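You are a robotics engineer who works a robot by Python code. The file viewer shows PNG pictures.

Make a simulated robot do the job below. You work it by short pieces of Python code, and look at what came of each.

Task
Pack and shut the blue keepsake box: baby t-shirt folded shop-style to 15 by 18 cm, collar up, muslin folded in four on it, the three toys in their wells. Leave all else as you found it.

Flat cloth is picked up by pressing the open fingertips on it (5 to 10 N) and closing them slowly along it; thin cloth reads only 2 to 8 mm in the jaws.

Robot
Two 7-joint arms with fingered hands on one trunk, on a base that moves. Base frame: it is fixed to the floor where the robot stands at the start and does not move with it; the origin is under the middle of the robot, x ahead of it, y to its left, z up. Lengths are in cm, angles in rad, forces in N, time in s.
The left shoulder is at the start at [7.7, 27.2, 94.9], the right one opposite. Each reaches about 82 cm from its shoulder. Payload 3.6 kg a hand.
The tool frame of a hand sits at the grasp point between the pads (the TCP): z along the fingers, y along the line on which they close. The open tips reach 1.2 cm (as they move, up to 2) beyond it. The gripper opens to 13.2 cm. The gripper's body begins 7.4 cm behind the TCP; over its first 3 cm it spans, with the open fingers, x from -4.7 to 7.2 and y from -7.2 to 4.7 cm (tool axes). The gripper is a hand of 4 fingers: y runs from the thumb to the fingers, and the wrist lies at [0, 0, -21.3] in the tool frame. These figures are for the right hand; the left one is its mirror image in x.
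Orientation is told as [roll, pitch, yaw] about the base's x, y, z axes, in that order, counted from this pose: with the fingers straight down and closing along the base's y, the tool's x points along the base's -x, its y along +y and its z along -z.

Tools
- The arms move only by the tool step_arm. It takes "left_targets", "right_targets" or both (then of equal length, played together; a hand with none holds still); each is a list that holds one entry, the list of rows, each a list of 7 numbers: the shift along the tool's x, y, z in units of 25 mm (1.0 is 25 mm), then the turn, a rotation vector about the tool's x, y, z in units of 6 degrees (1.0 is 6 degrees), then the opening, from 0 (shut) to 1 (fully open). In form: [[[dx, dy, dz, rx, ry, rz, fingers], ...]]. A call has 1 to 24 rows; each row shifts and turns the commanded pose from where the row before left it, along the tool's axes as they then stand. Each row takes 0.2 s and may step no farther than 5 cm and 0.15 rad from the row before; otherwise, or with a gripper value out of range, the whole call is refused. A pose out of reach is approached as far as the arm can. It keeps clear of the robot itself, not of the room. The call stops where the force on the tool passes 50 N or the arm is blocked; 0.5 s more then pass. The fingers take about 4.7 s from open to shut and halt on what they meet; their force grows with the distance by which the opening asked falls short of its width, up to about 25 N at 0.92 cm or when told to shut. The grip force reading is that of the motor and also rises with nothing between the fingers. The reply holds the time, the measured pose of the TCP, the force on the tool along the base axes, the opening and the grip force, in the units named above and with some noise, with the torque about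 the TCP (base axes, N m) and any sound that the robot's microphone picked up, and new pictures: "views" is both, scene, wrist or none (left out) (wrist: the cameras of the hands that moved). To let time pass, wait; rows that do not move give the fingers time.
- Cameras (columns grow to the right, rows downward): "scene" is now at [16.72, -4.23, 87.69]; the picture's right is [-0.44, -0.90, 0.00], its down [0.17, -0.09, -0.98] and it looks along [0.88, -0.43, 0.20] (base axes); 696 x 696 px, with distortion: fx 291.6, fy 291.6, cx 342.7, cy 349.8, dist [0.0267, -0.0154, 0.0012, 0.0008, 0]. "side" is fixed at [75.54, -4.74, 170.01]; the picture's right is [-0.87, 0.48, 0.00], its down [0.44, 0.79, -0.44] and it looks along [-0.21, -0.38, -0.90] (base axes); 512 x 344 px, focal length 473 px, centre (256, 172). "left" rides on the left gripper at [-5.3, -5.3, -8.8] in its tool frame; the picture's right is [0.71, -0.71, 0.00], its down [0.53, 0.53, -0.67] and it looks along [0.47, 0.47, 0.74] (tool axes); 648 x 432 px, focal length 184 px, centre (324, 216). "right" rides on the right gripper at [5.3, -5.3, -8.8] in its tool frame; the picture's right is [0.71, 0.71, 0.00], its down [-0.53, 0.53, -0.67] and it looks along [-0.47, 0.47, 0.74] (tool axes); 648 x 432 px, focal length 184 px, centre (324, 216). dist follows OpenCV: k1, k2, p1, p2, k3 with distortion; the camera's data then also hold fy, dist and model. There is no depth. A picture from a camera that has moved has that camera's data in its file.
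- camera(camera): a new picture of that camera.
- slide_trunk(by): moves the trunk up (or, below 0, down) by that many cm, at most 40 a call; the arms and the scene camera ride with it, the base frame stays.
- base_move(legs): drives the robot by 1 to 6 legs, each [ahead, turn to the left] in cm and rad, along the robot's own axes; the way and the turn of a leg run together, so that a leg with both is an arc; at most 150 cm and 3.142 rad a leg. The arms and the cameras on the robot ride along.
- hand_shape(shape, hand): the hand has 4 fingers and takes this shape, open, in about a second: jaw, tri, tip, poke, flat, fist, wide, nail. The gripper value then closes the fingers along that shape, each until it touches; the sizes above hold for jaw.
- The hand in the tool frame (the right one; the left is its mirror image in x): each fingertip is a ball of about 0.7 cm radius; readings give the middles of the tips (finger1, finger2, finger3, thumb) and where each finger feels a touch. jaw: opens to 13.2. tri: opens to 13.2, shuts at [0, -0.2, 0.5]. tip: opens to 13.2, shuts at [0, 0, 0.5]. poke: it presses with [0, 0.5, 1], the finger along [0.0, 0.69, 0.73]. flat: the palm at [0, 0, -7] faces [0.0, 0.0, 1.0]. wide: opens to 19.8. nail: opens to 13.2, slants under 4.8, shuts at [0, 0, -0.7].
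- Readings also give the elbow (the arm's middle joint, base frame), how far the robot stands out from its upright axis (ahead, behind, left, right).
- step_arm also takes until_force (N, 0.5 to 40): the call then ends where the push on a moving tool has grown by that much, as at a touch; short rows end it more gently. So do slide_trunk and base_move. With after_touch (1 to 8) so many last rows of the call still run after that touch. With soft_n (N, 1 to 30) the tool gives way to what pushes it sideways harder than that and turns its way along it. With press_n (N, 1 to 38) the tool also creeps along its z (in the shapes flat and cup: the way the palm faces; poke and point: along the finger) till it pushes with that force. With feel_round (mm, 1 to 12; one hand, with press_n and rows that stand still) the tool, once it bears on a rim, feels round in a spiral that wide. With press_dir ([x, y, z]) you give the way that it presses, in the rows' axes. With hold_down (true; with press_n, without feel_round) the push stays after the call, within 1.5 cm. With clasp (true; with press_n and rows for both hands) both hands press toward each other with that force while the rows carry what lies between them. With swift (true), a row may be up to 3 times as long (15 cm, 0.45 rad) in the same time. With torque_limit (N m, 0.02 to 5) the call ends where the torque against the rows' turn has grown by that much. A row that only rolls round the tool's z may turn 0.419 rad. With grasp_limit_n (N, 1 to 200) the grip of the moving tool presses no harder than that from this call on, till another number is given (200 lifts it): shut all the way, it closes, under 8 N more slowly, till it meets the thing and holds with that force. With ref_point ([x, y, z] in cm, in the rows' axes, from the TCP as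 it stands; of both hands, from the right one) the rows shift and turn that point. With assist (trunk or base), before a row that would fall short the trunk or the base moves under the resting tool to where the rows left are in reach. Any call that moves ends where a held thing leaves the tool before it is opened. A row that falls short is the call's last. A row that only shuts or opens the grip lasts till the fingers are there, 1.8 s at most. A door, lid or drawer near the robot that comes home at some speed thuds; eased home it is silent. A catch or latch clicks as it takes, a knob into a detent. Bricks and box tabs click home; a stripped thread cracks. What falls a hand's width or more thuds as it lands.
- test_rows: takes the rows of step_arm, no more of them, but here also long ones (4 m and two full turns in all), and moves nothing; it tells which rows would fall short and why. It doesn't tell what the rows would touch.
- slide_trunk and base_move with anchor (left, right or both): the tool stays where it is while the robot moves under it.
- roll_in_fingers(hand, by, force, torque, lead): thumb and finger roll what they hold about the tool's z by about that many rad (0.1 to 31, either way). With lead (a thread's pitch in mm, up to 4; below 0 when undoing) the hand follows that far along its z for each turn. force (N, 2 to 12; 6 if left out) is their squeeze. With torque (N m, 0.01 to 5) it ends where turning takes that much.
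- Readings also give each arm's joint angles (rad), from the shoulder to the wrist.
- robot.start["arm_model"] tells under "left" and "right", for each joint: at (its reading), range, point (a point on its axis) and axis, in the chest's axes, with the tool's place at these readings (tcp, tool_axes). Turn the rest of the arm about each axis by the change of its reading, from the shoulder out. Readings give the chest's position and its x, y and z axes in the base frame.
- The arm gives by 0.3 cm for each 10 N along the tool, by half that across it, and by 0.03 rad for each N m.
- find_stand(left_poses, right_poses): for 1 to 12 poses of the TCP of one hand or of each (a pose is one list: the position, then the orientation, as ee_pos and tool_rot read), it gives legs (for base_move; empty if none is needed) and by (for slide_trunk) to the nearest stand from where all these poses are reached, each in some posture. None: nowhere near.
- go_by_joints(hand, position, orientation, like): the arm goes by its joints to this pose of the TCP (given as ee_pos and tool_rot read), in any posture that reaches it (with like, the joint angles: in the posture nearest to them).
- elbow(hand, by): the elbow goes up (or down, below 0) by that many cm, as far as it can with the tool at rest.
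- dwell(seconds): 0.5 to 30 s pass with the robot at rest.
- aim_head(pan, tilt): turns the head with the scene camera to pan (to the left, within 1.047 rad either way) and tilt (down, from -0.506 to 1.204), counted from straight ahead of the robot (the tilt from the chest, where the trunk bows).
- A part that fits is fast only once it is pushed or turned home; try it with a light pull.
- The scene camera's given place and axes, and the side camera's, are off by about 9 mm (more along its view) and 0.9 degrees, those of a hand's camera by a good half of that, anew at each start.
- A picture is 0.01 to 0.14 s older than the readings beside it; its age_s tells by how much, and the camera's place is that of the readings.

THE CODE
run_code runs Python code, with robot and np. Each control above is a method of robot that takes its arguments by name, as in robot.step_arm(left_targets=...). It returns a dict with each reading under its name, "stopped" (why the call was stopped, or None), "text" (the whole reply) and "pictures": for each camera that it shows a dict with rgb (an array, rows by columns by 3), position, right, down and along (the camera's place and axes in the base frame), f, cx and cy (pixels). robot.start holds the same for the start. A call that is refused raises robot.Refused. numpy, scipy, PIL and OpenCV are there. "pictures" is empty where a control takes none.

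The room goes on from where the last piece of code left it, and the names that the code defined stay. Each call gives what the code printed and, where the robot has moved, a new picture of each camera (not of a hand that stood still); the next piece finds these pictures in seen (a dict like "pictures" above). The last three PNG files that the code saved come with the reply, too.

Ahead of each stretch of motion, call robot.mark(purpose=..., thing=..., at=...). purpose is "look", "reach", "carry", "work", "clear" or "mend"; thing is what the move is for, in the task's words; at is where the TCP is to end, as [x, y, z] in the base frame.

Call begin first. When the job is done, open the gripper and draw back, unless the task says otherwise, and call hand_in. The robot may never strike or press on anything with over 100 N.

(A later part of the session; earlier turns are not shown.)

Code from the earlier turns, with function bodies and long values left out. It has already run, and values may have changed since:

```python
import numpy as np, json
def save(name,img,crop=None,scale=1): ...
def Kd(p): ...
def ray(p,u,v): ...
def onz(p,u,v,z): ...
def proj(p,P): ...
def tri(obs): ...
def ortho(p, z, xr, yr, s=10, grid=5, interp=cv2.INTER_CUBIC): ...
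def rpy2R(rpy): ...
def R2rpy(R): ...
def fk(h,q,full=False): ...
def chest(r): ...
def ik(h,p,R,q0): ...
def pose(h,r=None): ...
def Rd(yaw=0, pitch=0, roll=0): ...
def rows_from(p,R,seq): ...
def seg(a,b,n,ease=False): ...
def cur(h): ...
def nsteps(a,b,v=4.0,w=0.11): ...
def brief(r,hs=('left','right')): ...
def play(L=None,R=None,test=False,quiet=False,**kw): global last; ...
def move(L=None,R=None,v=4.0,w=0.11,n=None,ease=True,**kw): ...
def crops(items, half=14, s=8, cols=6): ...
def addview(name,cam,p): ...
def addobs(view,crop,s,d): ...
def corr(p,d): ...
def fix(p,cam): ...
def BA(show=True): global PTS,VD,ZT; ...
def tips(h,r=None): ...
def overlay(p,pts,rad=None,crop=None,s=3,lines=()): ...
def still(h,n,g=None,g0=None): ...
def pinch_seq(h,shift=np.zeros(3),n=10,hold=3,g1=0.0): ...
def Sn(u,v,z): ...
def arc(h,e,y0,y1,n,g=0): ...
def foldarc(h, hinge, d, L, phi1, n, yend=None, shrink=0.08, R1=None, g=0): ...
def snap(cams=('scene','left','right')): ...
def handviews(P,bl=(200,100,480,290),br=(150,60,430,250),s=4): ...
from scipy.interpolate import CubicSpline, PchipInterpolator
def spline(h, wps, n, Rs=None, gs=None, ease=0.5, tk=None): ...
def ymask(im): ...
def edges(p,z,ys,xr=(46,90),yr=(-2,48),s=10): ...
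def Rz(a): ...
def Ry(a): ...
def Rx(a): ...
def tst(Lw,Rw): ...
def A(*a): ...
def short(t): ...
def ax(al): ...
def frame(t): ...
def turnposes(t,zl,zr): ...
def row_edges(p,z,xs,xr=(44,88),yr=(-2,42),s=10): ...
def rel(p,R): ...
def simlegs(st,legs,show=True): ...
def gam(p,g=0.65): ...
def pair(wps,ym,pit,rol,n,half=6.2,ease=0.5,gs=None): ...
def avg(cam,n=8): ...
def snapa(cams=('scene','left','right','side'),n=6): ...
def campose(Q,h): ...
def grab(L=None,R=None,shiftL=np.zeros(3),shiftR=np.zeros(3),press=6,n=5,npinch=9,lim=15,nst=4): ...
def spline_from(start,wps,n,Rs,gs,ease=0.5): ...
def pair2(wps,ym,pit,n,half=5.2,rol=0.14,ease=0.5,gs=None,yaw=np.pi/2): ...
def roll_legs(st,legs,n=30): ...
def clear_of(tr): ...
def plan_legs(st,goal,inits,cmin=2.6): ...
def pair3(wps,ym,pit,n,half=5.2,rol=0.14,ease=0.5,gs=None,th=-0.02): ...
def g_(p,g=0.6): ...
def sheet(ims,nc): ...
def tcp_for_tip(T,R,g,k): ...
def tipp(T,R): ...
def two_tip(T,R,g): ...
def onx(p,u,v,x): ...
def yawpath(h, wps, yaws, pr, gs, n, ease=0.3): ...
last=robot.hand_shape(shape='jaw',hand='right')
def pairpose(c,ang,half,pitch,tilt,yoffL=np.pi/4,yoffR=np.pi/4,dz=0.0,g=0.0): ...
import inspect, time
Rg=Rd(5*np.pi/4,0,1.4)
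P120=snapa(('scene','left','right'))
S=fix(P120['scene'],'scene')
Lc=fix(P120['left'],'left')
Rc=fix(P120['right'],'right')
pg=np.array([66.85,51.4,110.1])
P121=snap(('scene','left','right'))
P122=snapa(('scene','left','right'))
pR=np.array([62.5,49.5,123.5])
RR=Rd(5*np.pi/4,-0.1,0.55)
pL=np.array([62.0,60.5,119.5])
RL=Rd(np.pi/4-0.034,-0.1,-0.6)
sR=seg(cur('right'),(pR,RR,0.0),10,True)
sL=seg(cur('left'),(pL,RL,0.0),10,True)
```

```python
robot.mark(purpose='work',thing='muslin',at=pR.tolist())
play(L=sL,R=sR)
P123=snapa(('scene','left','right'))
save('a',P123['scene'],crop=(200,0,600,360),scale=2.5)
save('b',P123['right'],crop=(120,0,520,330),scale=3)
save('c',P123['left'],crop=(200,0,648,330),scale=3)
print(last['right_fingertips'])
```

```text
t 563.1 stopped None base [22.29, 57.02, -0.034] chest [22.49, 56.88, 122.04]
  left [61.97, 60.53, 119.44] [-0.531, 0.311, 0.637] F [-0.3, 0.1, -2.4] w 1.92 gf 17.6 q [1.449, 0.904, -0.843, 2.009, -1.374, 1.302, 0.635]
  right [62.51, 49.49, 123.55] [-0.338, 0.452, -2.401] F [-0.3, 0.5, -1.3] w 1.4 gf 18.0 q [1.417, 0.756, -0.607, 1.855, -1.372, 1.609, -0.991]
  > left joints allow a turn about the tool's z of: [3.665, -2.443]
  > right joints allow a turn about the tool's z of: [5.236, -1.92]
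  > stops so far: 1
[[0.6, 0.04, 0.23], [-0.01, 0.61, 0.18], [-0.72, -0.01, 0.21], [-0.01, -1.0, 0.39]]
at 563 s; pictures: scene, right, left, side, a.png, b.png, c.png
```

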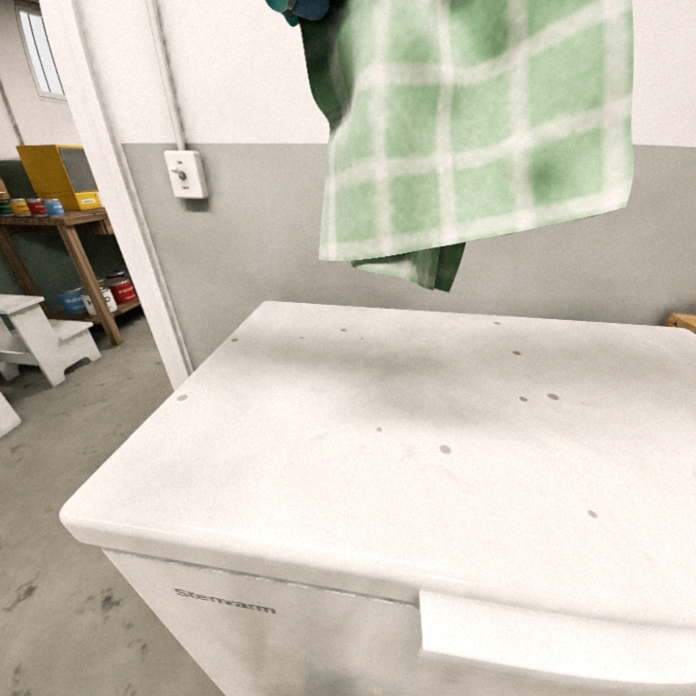

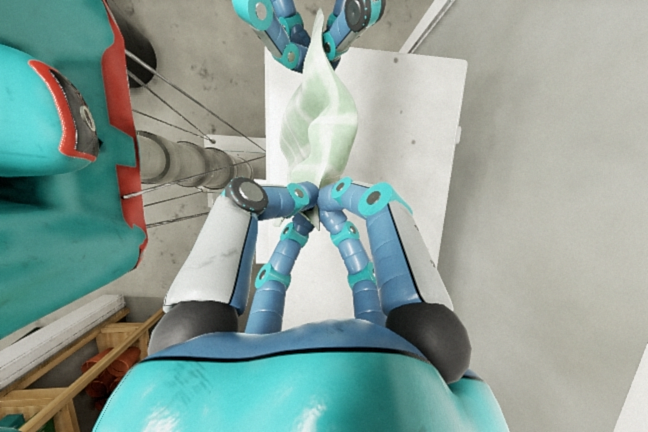

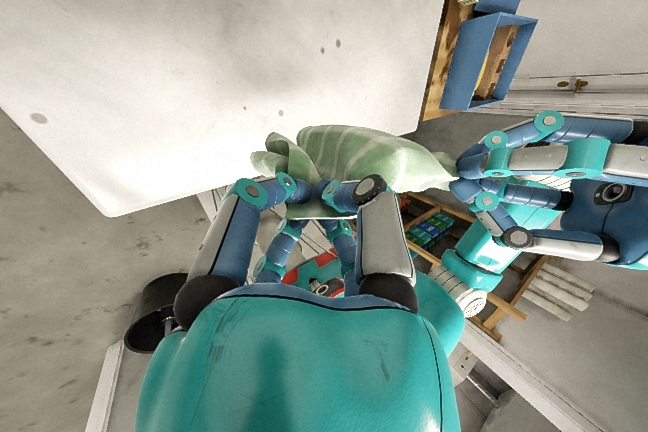

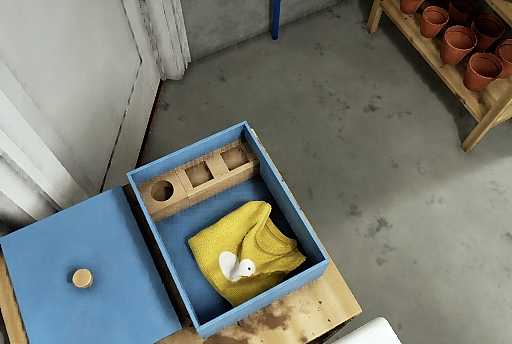

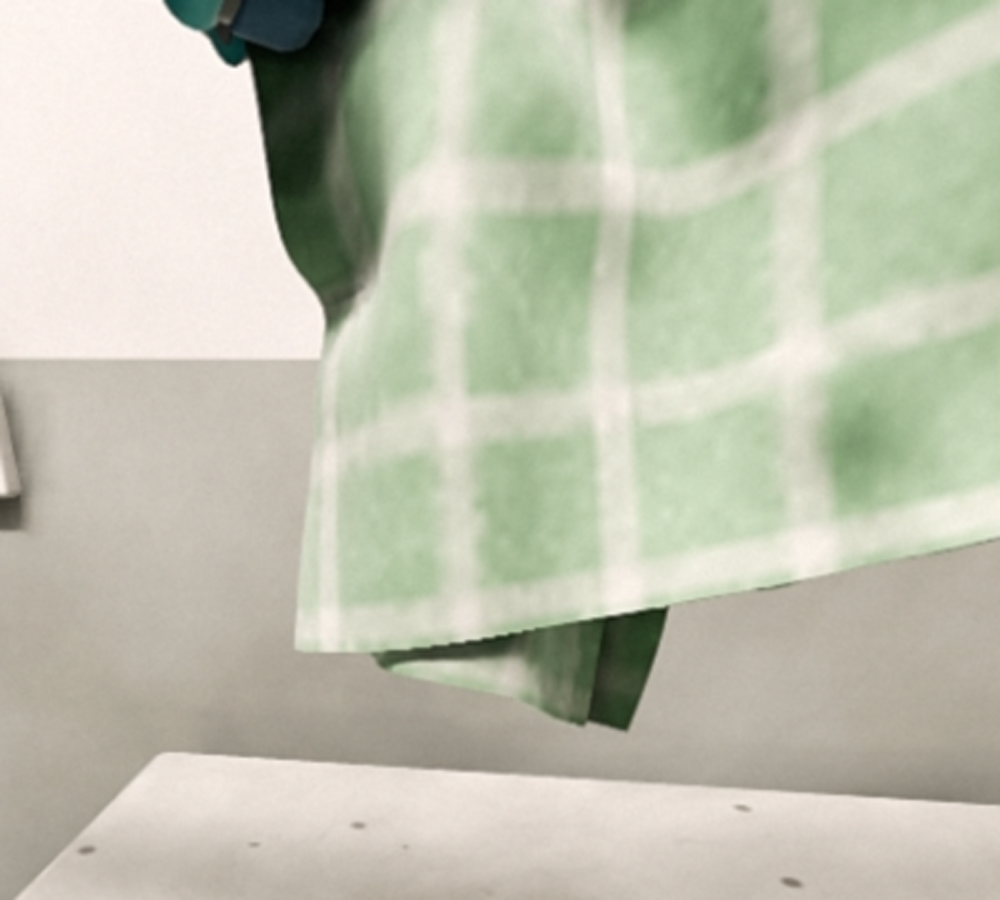

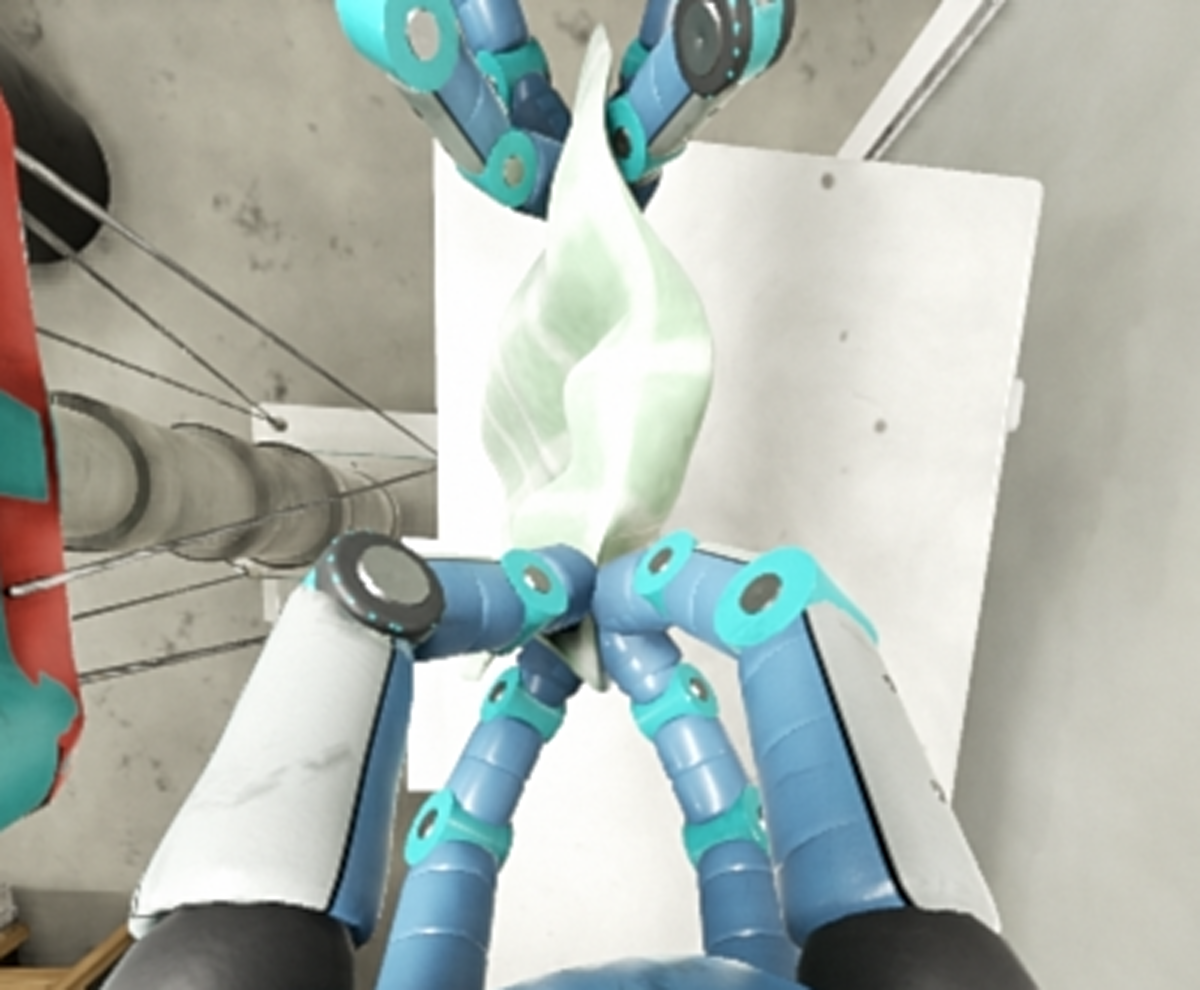

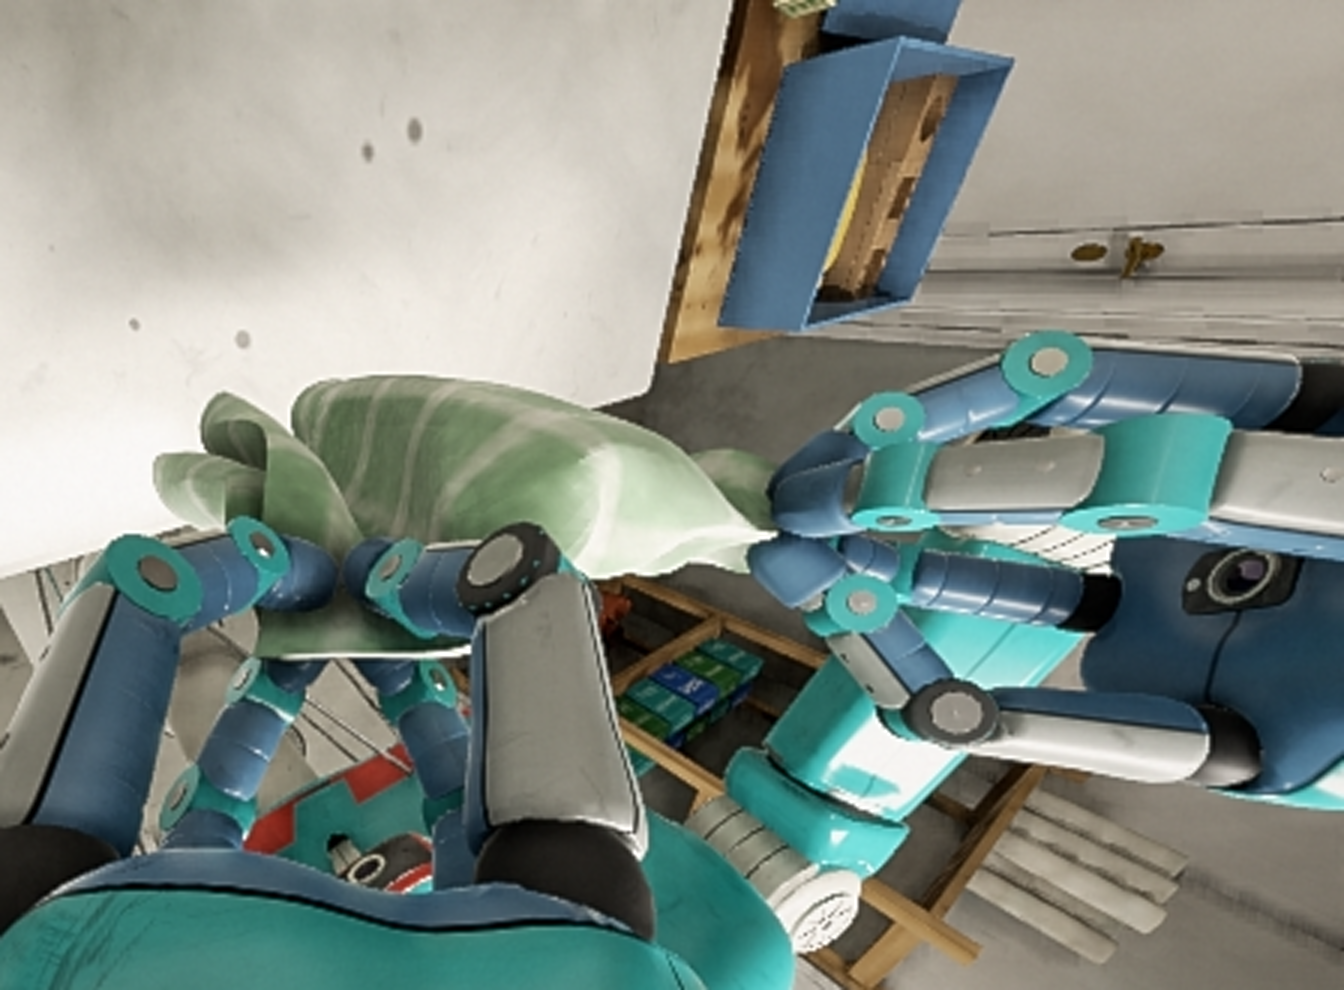

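```python
pL0,RL0,_=cur('left'); pR0,RR0,_=cur('right')
N=28
yR=lambda a: 5*np.pi/4-np.pi*a
sR=[];sL=[]
fL=PchipInterpolator([0,3,8,18,28],np.array([pL0,pL0+[0,0.3,0.3],[62,65.5,121.5],[62,70.5,116],[62,70,111.5]]))
for k in range(1,N+1):
    a=max(0,(k-5)/(N-5))
    sR.append((pR0+(np.array([62.5,49.5,124.0])-pR0)*a,Rd(yR(a),-0.1*(1-a),0.55+0.15*a),0.0))
    b=max(0,(k-5)/(N-5))
    sL.append((fL(k),Rd(np.pi/4-0.034+(np.pi/2+0.034)*b,-0.1*(1-b),-0.6-0.55*b),min(0.6,0.1+0.06*k)))
for h,s_ in (('left',sL),('right',sR)):
    rows=np.array(rows_from(*pose(h),s_)); print(h,np.linalg.norm(rows[:,3:6],axis=1).max()*np.pi/30)
print(short(tst(sL[2::2],sR[2::2])), short(tst([sL[10],sL[-1]],[sR[10],sR[-1]])))
```

```text
left 0.07752218797254924
right 0.13957311125962316
every row is in reach every row is in reach
at 567 s; pictures: scene, side
```

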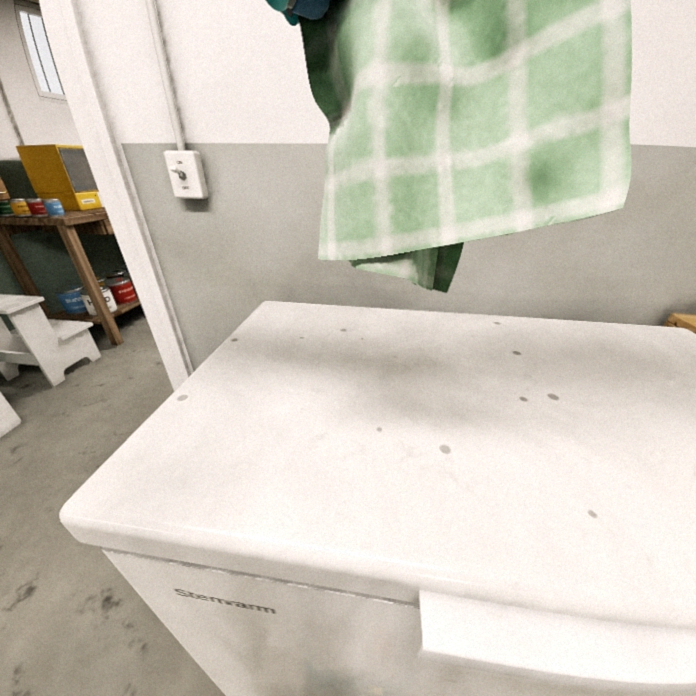

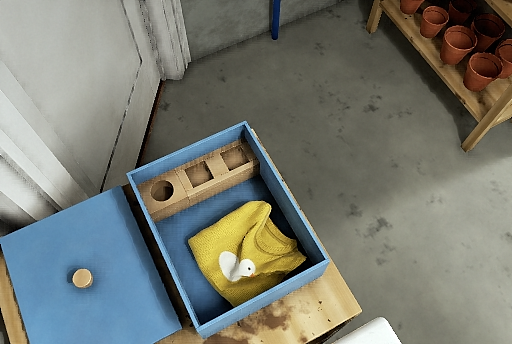

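```python
robot.mark(purpose='work',thing='muslin',at=sR[-1][0].tolist())
play(L=sL[:4],R=sR[:4],quiet=True)
print(last['left_width'],last['right_width'])
if last['right_width']>0.6:
    play(L=sL[4:],R=sR[4:])
P124=snapa(('scene','left','right'))
save('a',P124['scene'],scale=1.5)
save('b',P124['right'],scale=2)
save('c',P124['left'],scale=2)
print(last['right_fingertips'])
```

```text
4.46 1.4
t 573.8 stopped None base [22.29, 57.02, -0.034] chest [22.49, 56.91, 121.81]
  left [62.05, 70.0, 111.54] [1.005, 0.705, 2.754] F [-0.4, 0.2, -2.9] w 7.88 gf 0.0 q [0.806, 1.271, -0.738, 2.082, -0.843, 0.775, 1.405]
  right [62.49, 49.52, 124.11] [0.534, -0.473, 0.655] F [-0.7, 0.3, -1.4] w 1.38 gf 18.3 q [1.497, 0.941, -0.819, 1.834, -1.11, 1.314, 2.046]
  > left joints allow a turn about the tool's z of: [4.712, -2.967]
  > right joints allow a turn about the tool's z of: [1.047, -5.061]
  > stops so far: 1
[[0.6, 0.04, 0.23], [-0.01, 0.61, 0.18], [-0.85, -0.06, 0.33], [-0.01, -1.0, 0.39]]
at 574 s; pictures: scene, right, left, side, a.png, b.png, c.png
```

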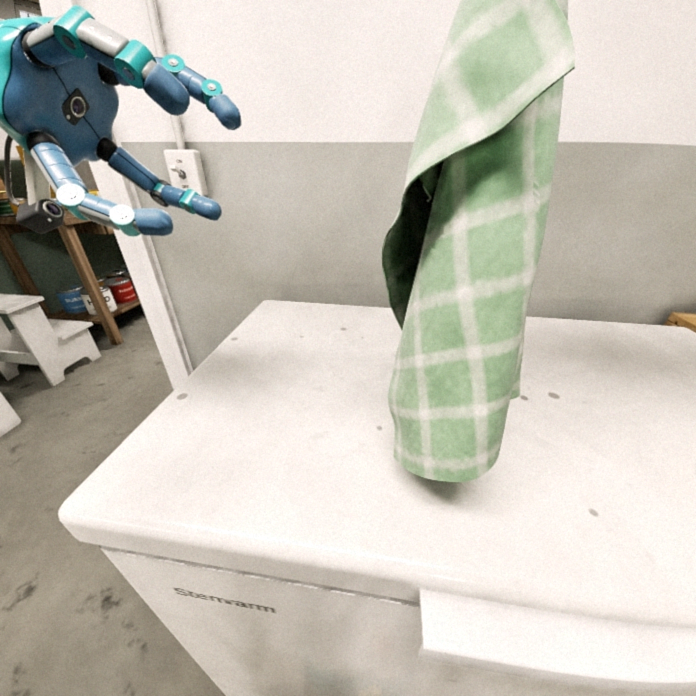

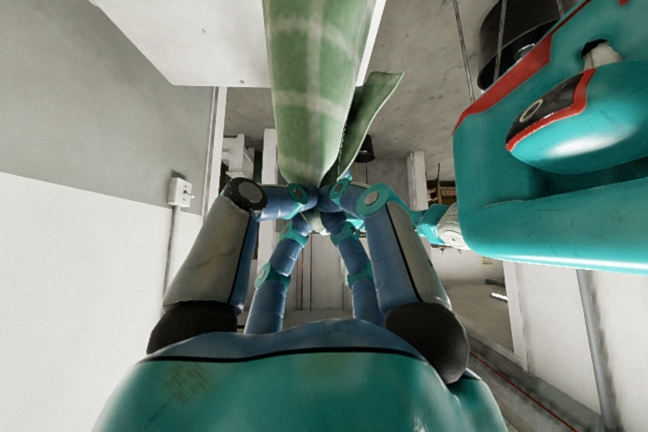

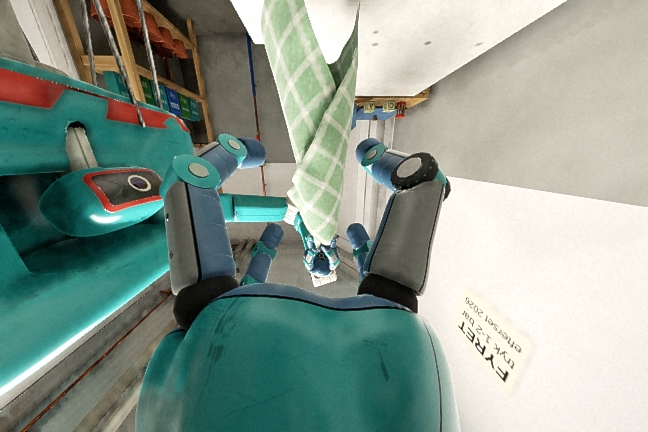

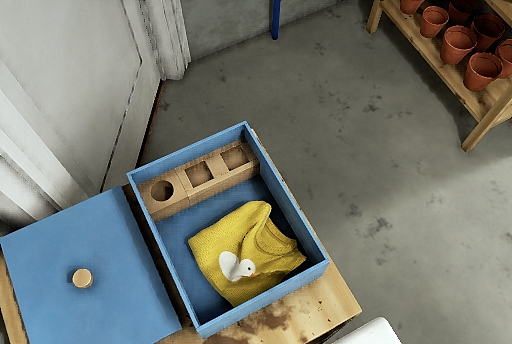

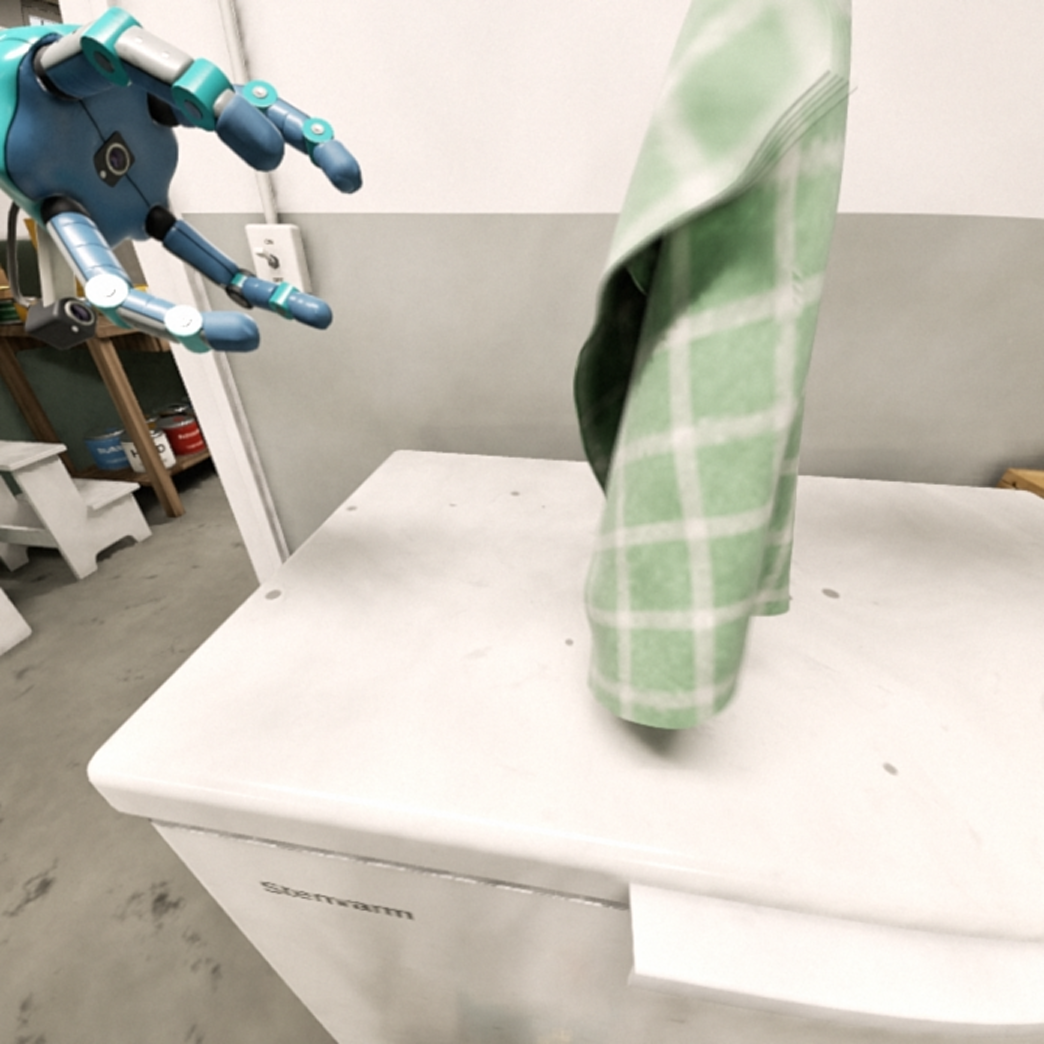

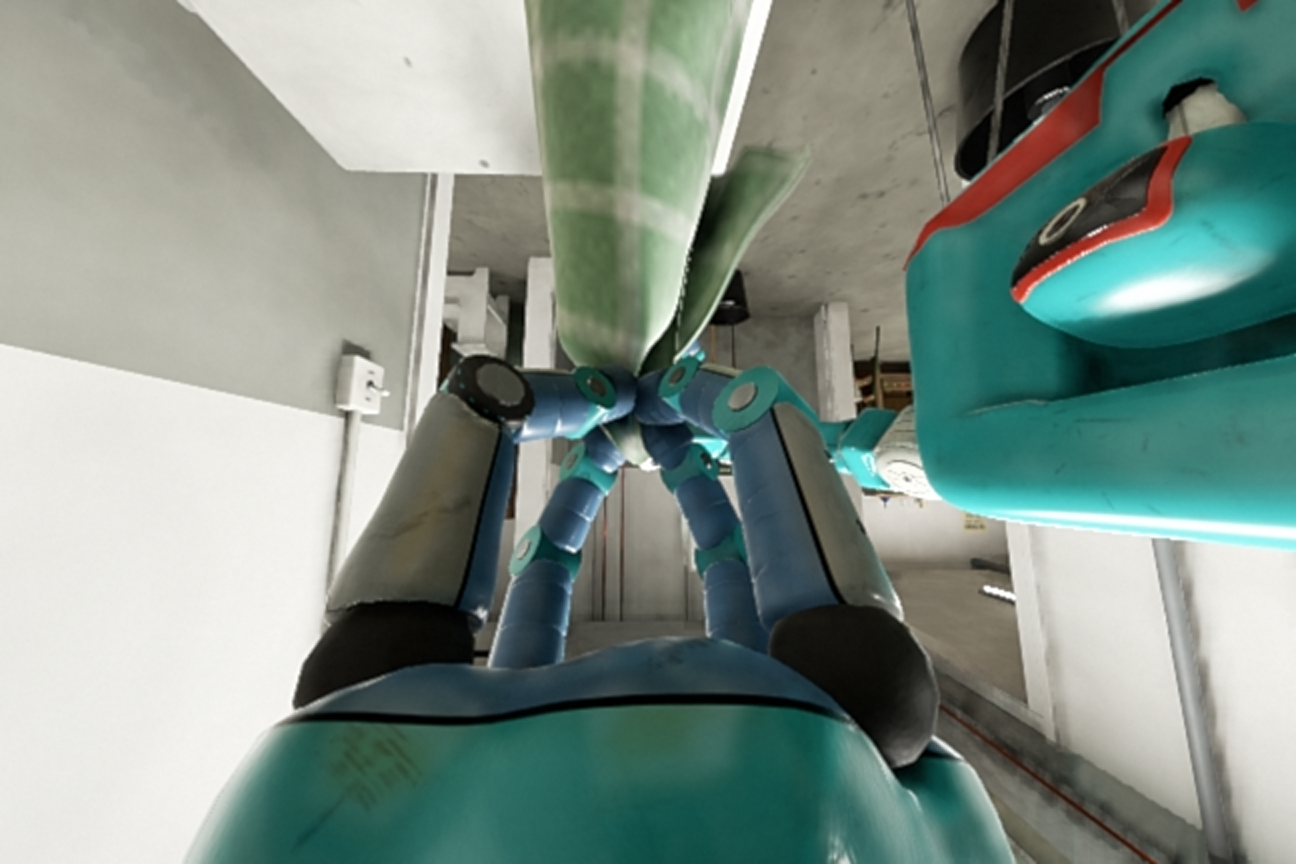

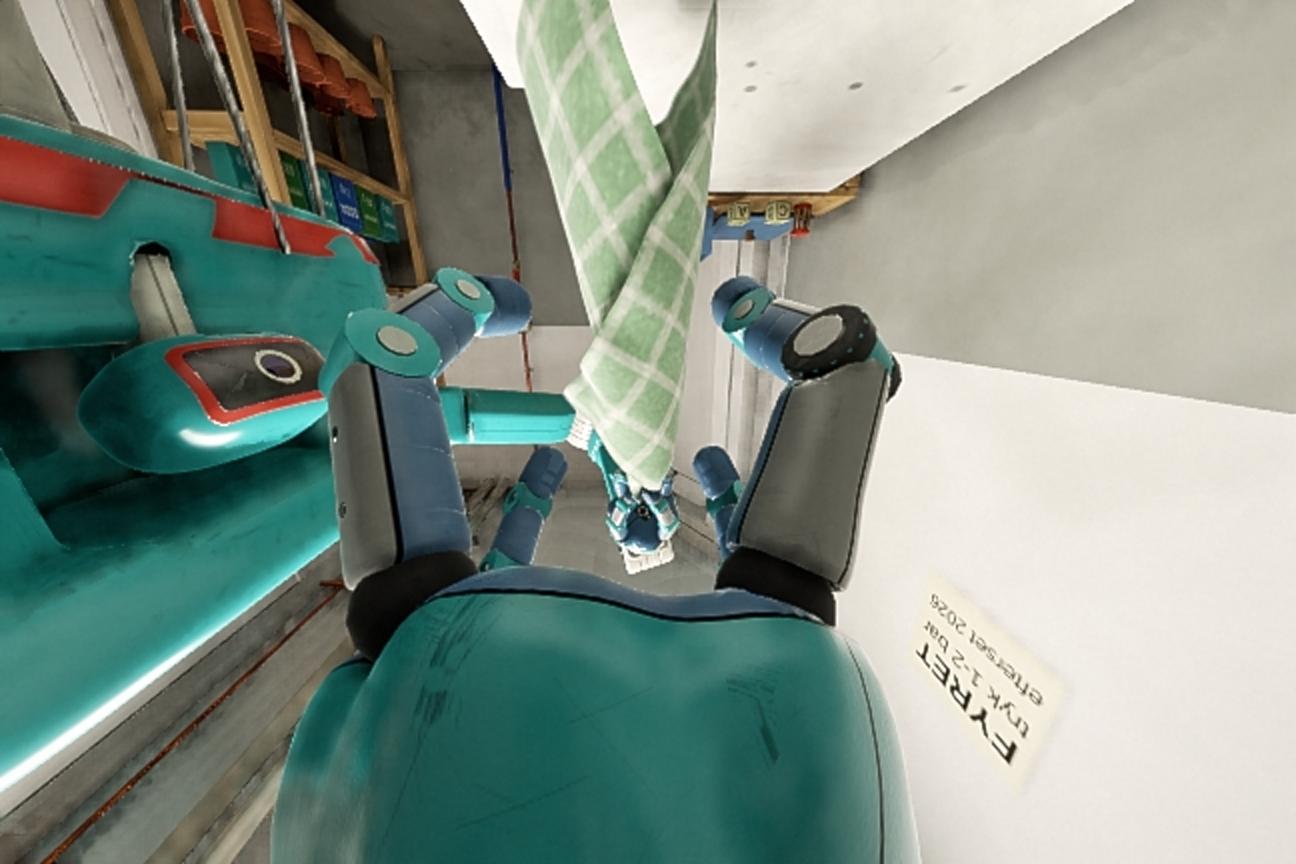

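```python
time.sleep(2)
P125=snapa(('scene','left','right'))
save('a',P125['scene'],crop=(330,0,660,520),scale=2.2)
save('b',gam(P125['right'],0.7),crop=(200,0,460,280),scale=4)
save('c',P125['left'],crop=(220,0,420,300),scale=4)
```

```text
at 577 s; pictures: a.png, b.png, c.png
```

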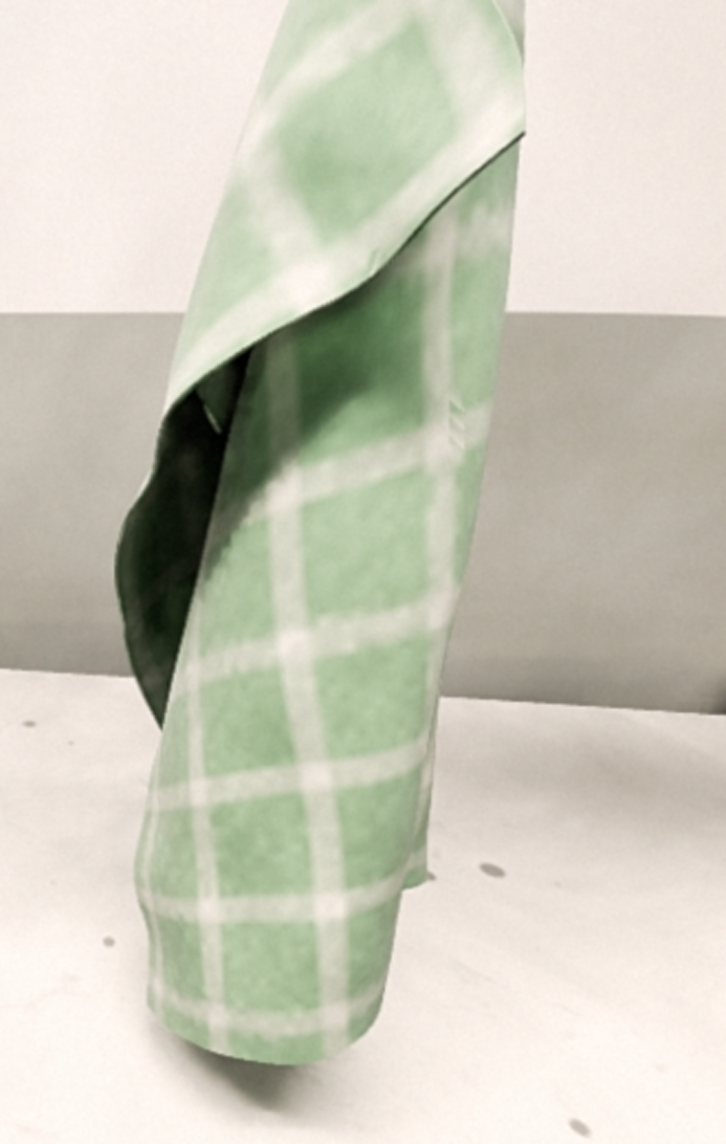

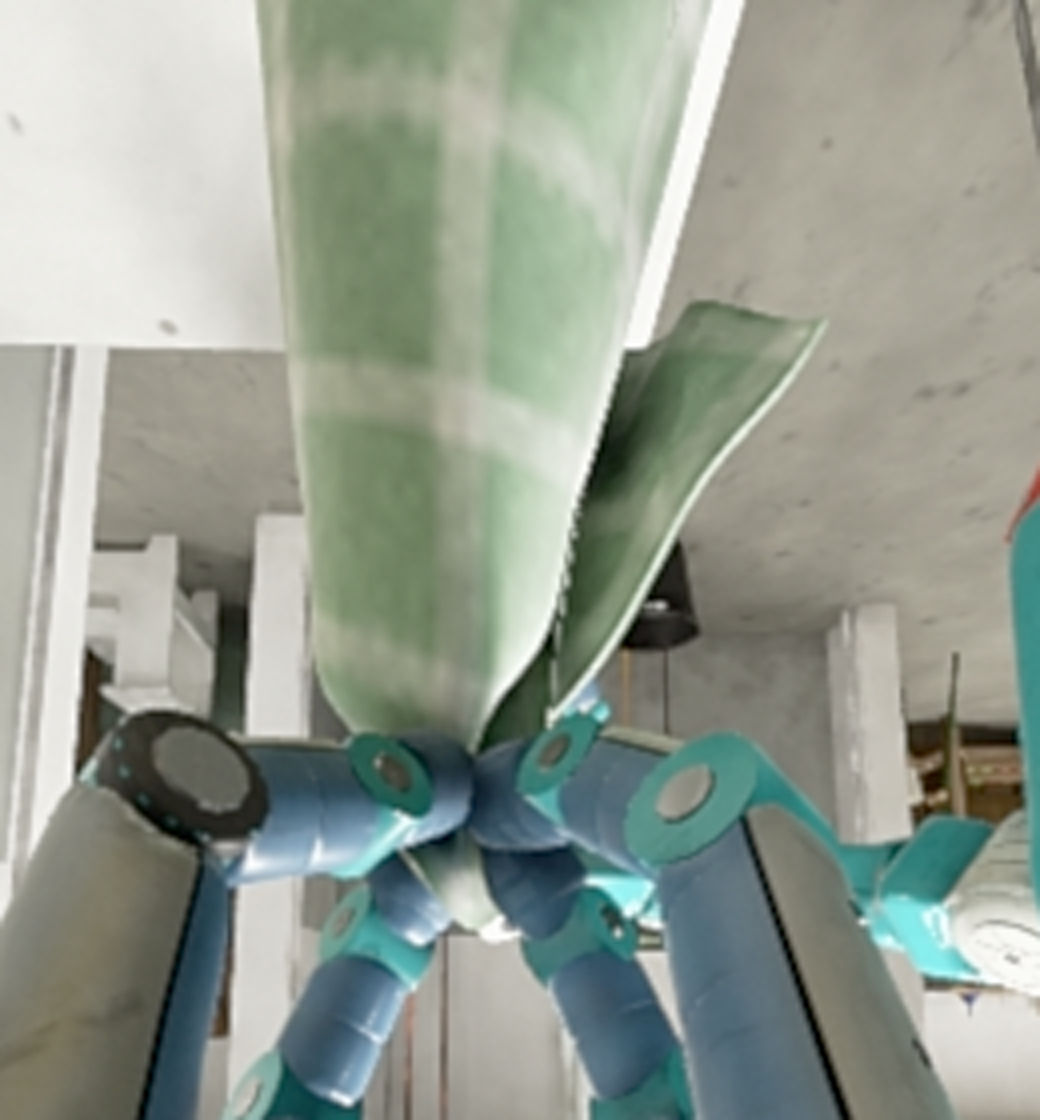

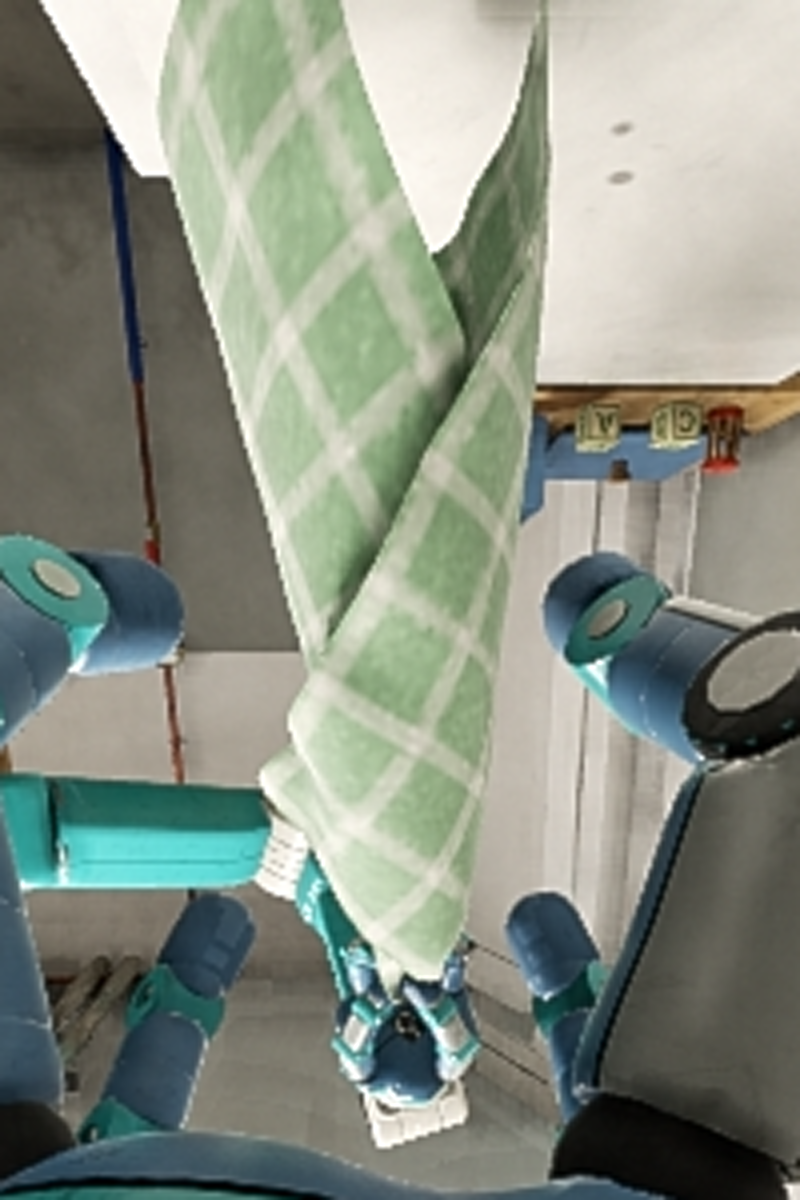

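```python
S=fix(P125['scene'],'scene'); Lc=fix(P125['left'],'left'); Rc=fix(P125['right'],'right')
A_,e=tri([(S,568.6,60),(Rc,406.5,80),(Lc,285,193.75)]); print(A_,e)
print([l for l in last['text'].split('\n') if 'trunk' in l or 'stands' in l])
print(S['position'],S['along'])
# second vertex on side edge
print(tri([(Rc,200+693/4,302/4),(Lc,220+290/4,722/4)]))
X,_=tri([(Rc,200+693/4,302/4),(Lc,220+290/4,722/4)]); print(proj(S,X))
print(tri([(S,330+425/2.2,885/2.2),(Lc,220+437/4,252/4)]))
print(tri([(S,330+170/2.2,405/2.2),(Lc,220+440/4,440/4)]))
```

```text
[ 56.1   50.19 114.68] [0.08, 0.1, 0.13]
['trunk travel left (down, up): [-49.6, 18.0]', 'stands out: [45.0, 26.0, 62.0, 51.0]']
[ 40.    57.01 110.96] [ 0.85  0.09 -0.52]
(array([ 57.86,  52.16, 112.23]), [0.04, 0.04])
[[486.6  138.81]]
(array([63.68, 41.75, 92.15]), [0.39, 0.39])
(array([ 63.64,  55.9 , 106.61]), [3.58, 3.58])
at 577 s; pictures: none, as the robot has not moved
```

```python
p,R,_=cur('right')
for z in (132,136,140):
    print(z,short(tst(None,[(np.array([62.5,47,z]),R,0.0)])))
print(last['right_elbow'],last['left_elbow'])
for z in (130,134,138):
    for rol in (-0.6,-1.0):
        print(z,rol,short(tst([(np.array([62.5,64,z]),Rd(3*np.pi/4,0,rol),0.6)],None)))
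```

```text
132 every row is in reach
136 every row is in reach
140 every row is in reach
[51.31, 12.0, 128.5] [43.1, 111.29, 118.41]
130 -0.6 every row is in reach
130 -1.0 every row is in reach
134 -0.6 every row is in reach
134 -1.0 every row is in reach
138 -0.6 every row is in reach
138 -1.0 every row is in reach
at 577 s; pictures: scene, side
```

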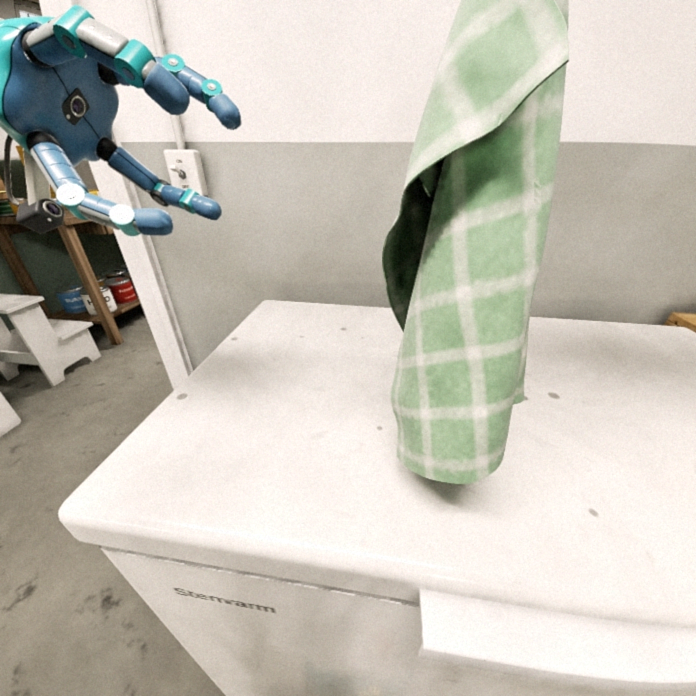

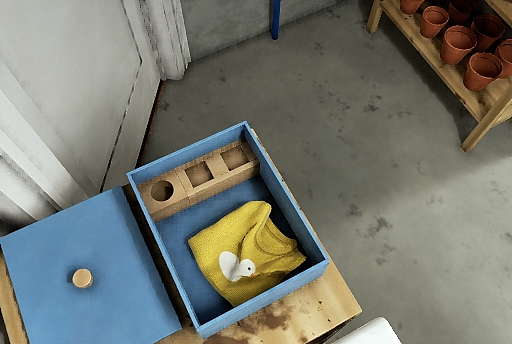

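```python
robot.mark(purpose='mend',thing='muslin',at=[64,49.5,140])
move(L=(np.array([64,66,105.0]),Rd(3*np.pi/4,0,-1.3),0.5),R=(np.array([64,49.5,140.0]),R,0.0),n=9)
time.sleep(1.0)
P126=snapa(('scene','left','right'),4)
save('a',P126['scene'],crop=(250,0,660,360),scale=2.5)
save('b',P126['left'],scale=2)
```

```text
t 579.0 stopped None base [22.29, 57.02, -0.034] chest [22.49, 56.88, 121.81]
  left [64.03, 65.87, 104.93] [1.196, 0.747, 2.885] F [-0.3, 0.6, -3.5] w 6.48 gf 0.0 q [0.681, 1.028, -0.791, 1.934, -0.867, 0.7, 1.197]
  right [63.9, 49.43, 140.04] [0.534, -0.473, 0.655] F [-0.7, 0.2, -1.3] w 1.38 gf 18.4 q [1.854, 0.834, -0.778, 1.351, -0.962, 1.616, 1.993]
  > left joints allow a turn about the tool's z of: [4.363, -3.316]
  > right joints allow a turn about the tool's z of: [1.92, -5.061]
  > stops so far: 1
at 579 s; pictures: scene, right, left, side, a.png, b.png
```

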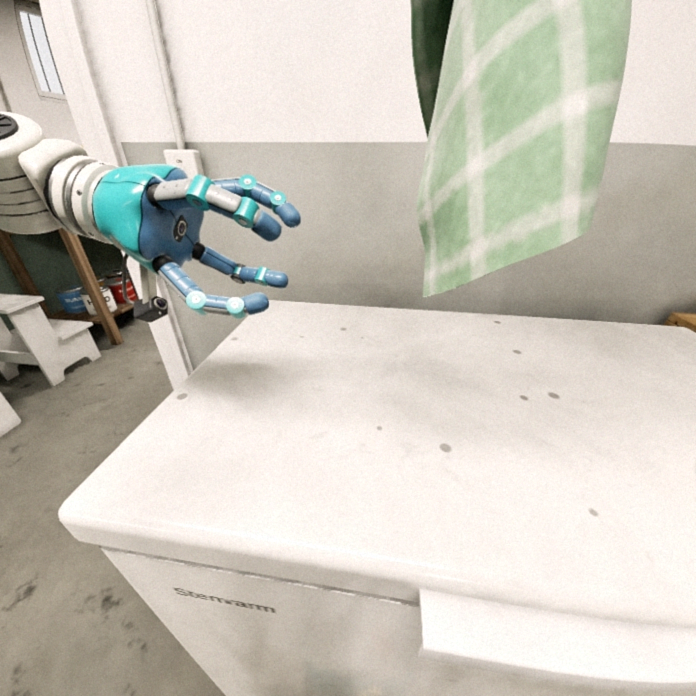

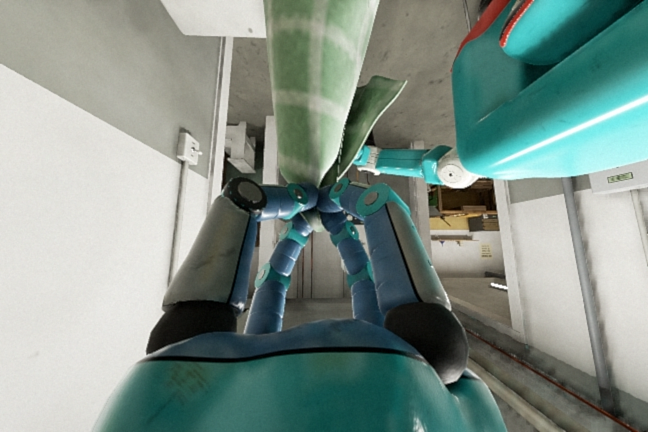

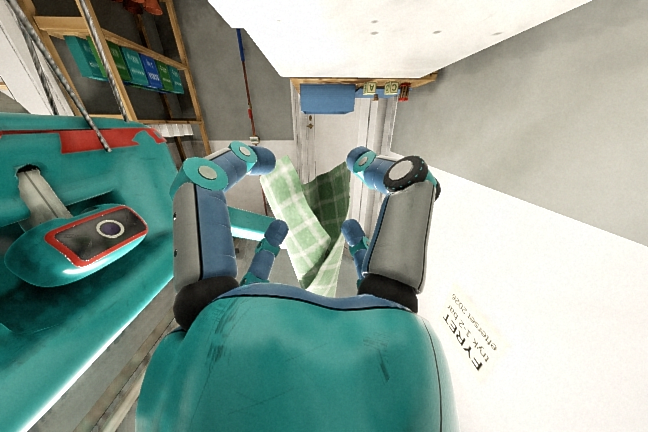

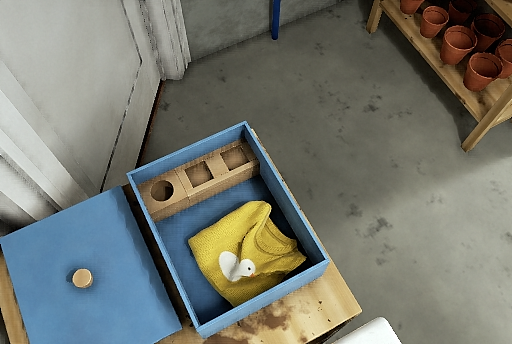

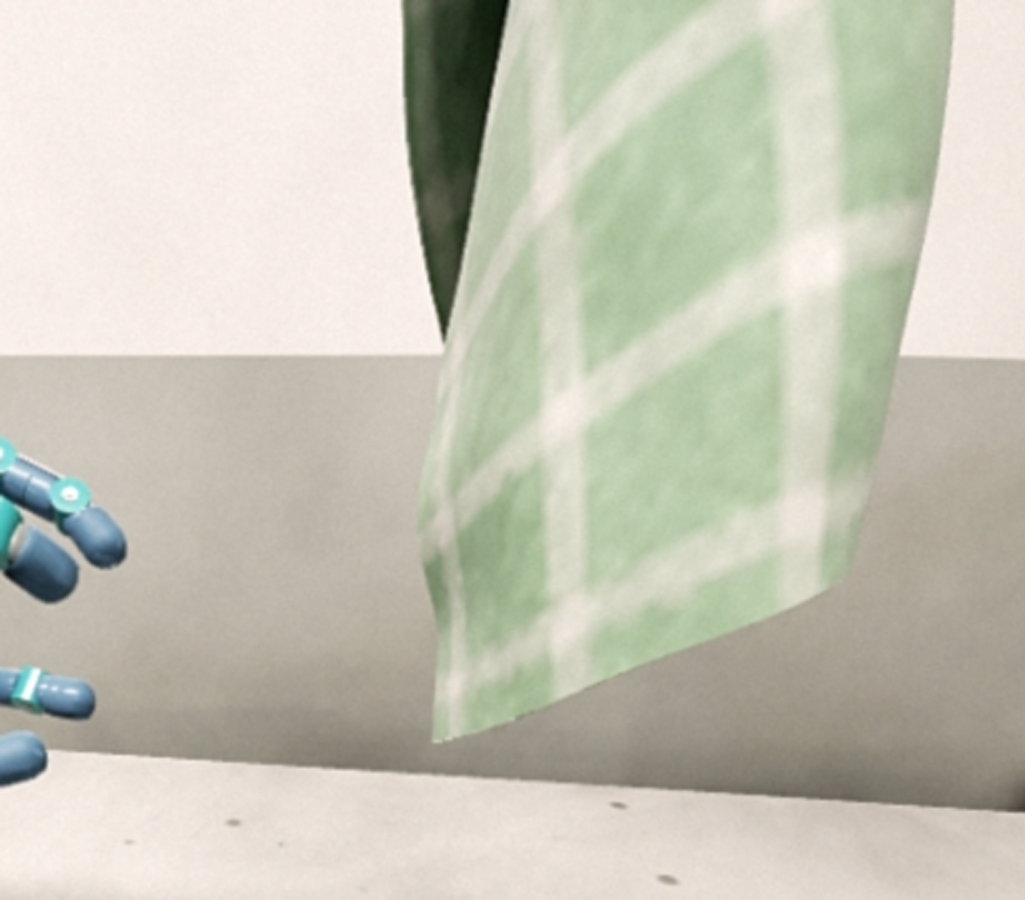

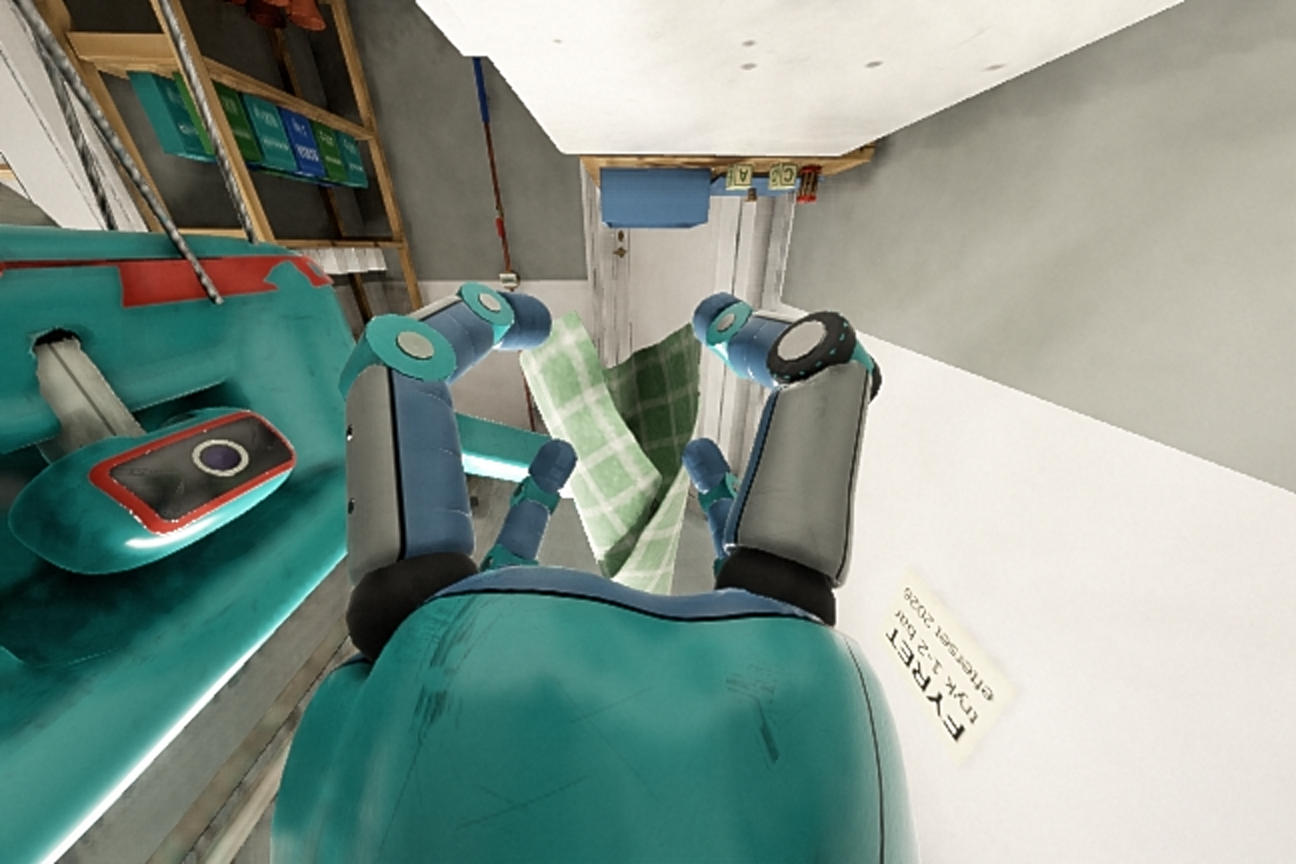

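```python
P127=snapa(('scene','left','right'),6)
S=fix(P127['scene'],'scene'); Lc=fix(P127['left'],'left'); Rc=fix(P127['right'],'right')
save('a',S,crop=(380,0,660,330),scale=3.3)
save('b',gam(Lc,0.8),crop=(240,135,380,305),scale=7)
print(tri([(S,423,297),(Lc,288.5,156)]))
for x in (64,67,70,73):
    X=onx(Lc,348.5,161,x); print(x,X.round(1),proj(S,X).round(0))
```

```text
(array([ 60.34,  53.48, 103.52]), [0.26, 0.26])
64 [64.  81.7 99.3] [[117. 307.]]
67 [ 67.   60.4 103.1] [[338. 269.]]
70 [ 70.   39.2 106.9] [[583. 226.]]
73 [ 73.   17.9 110.7] [[808. 195.]]
at 579 s; pictures: a.png, b.png
```

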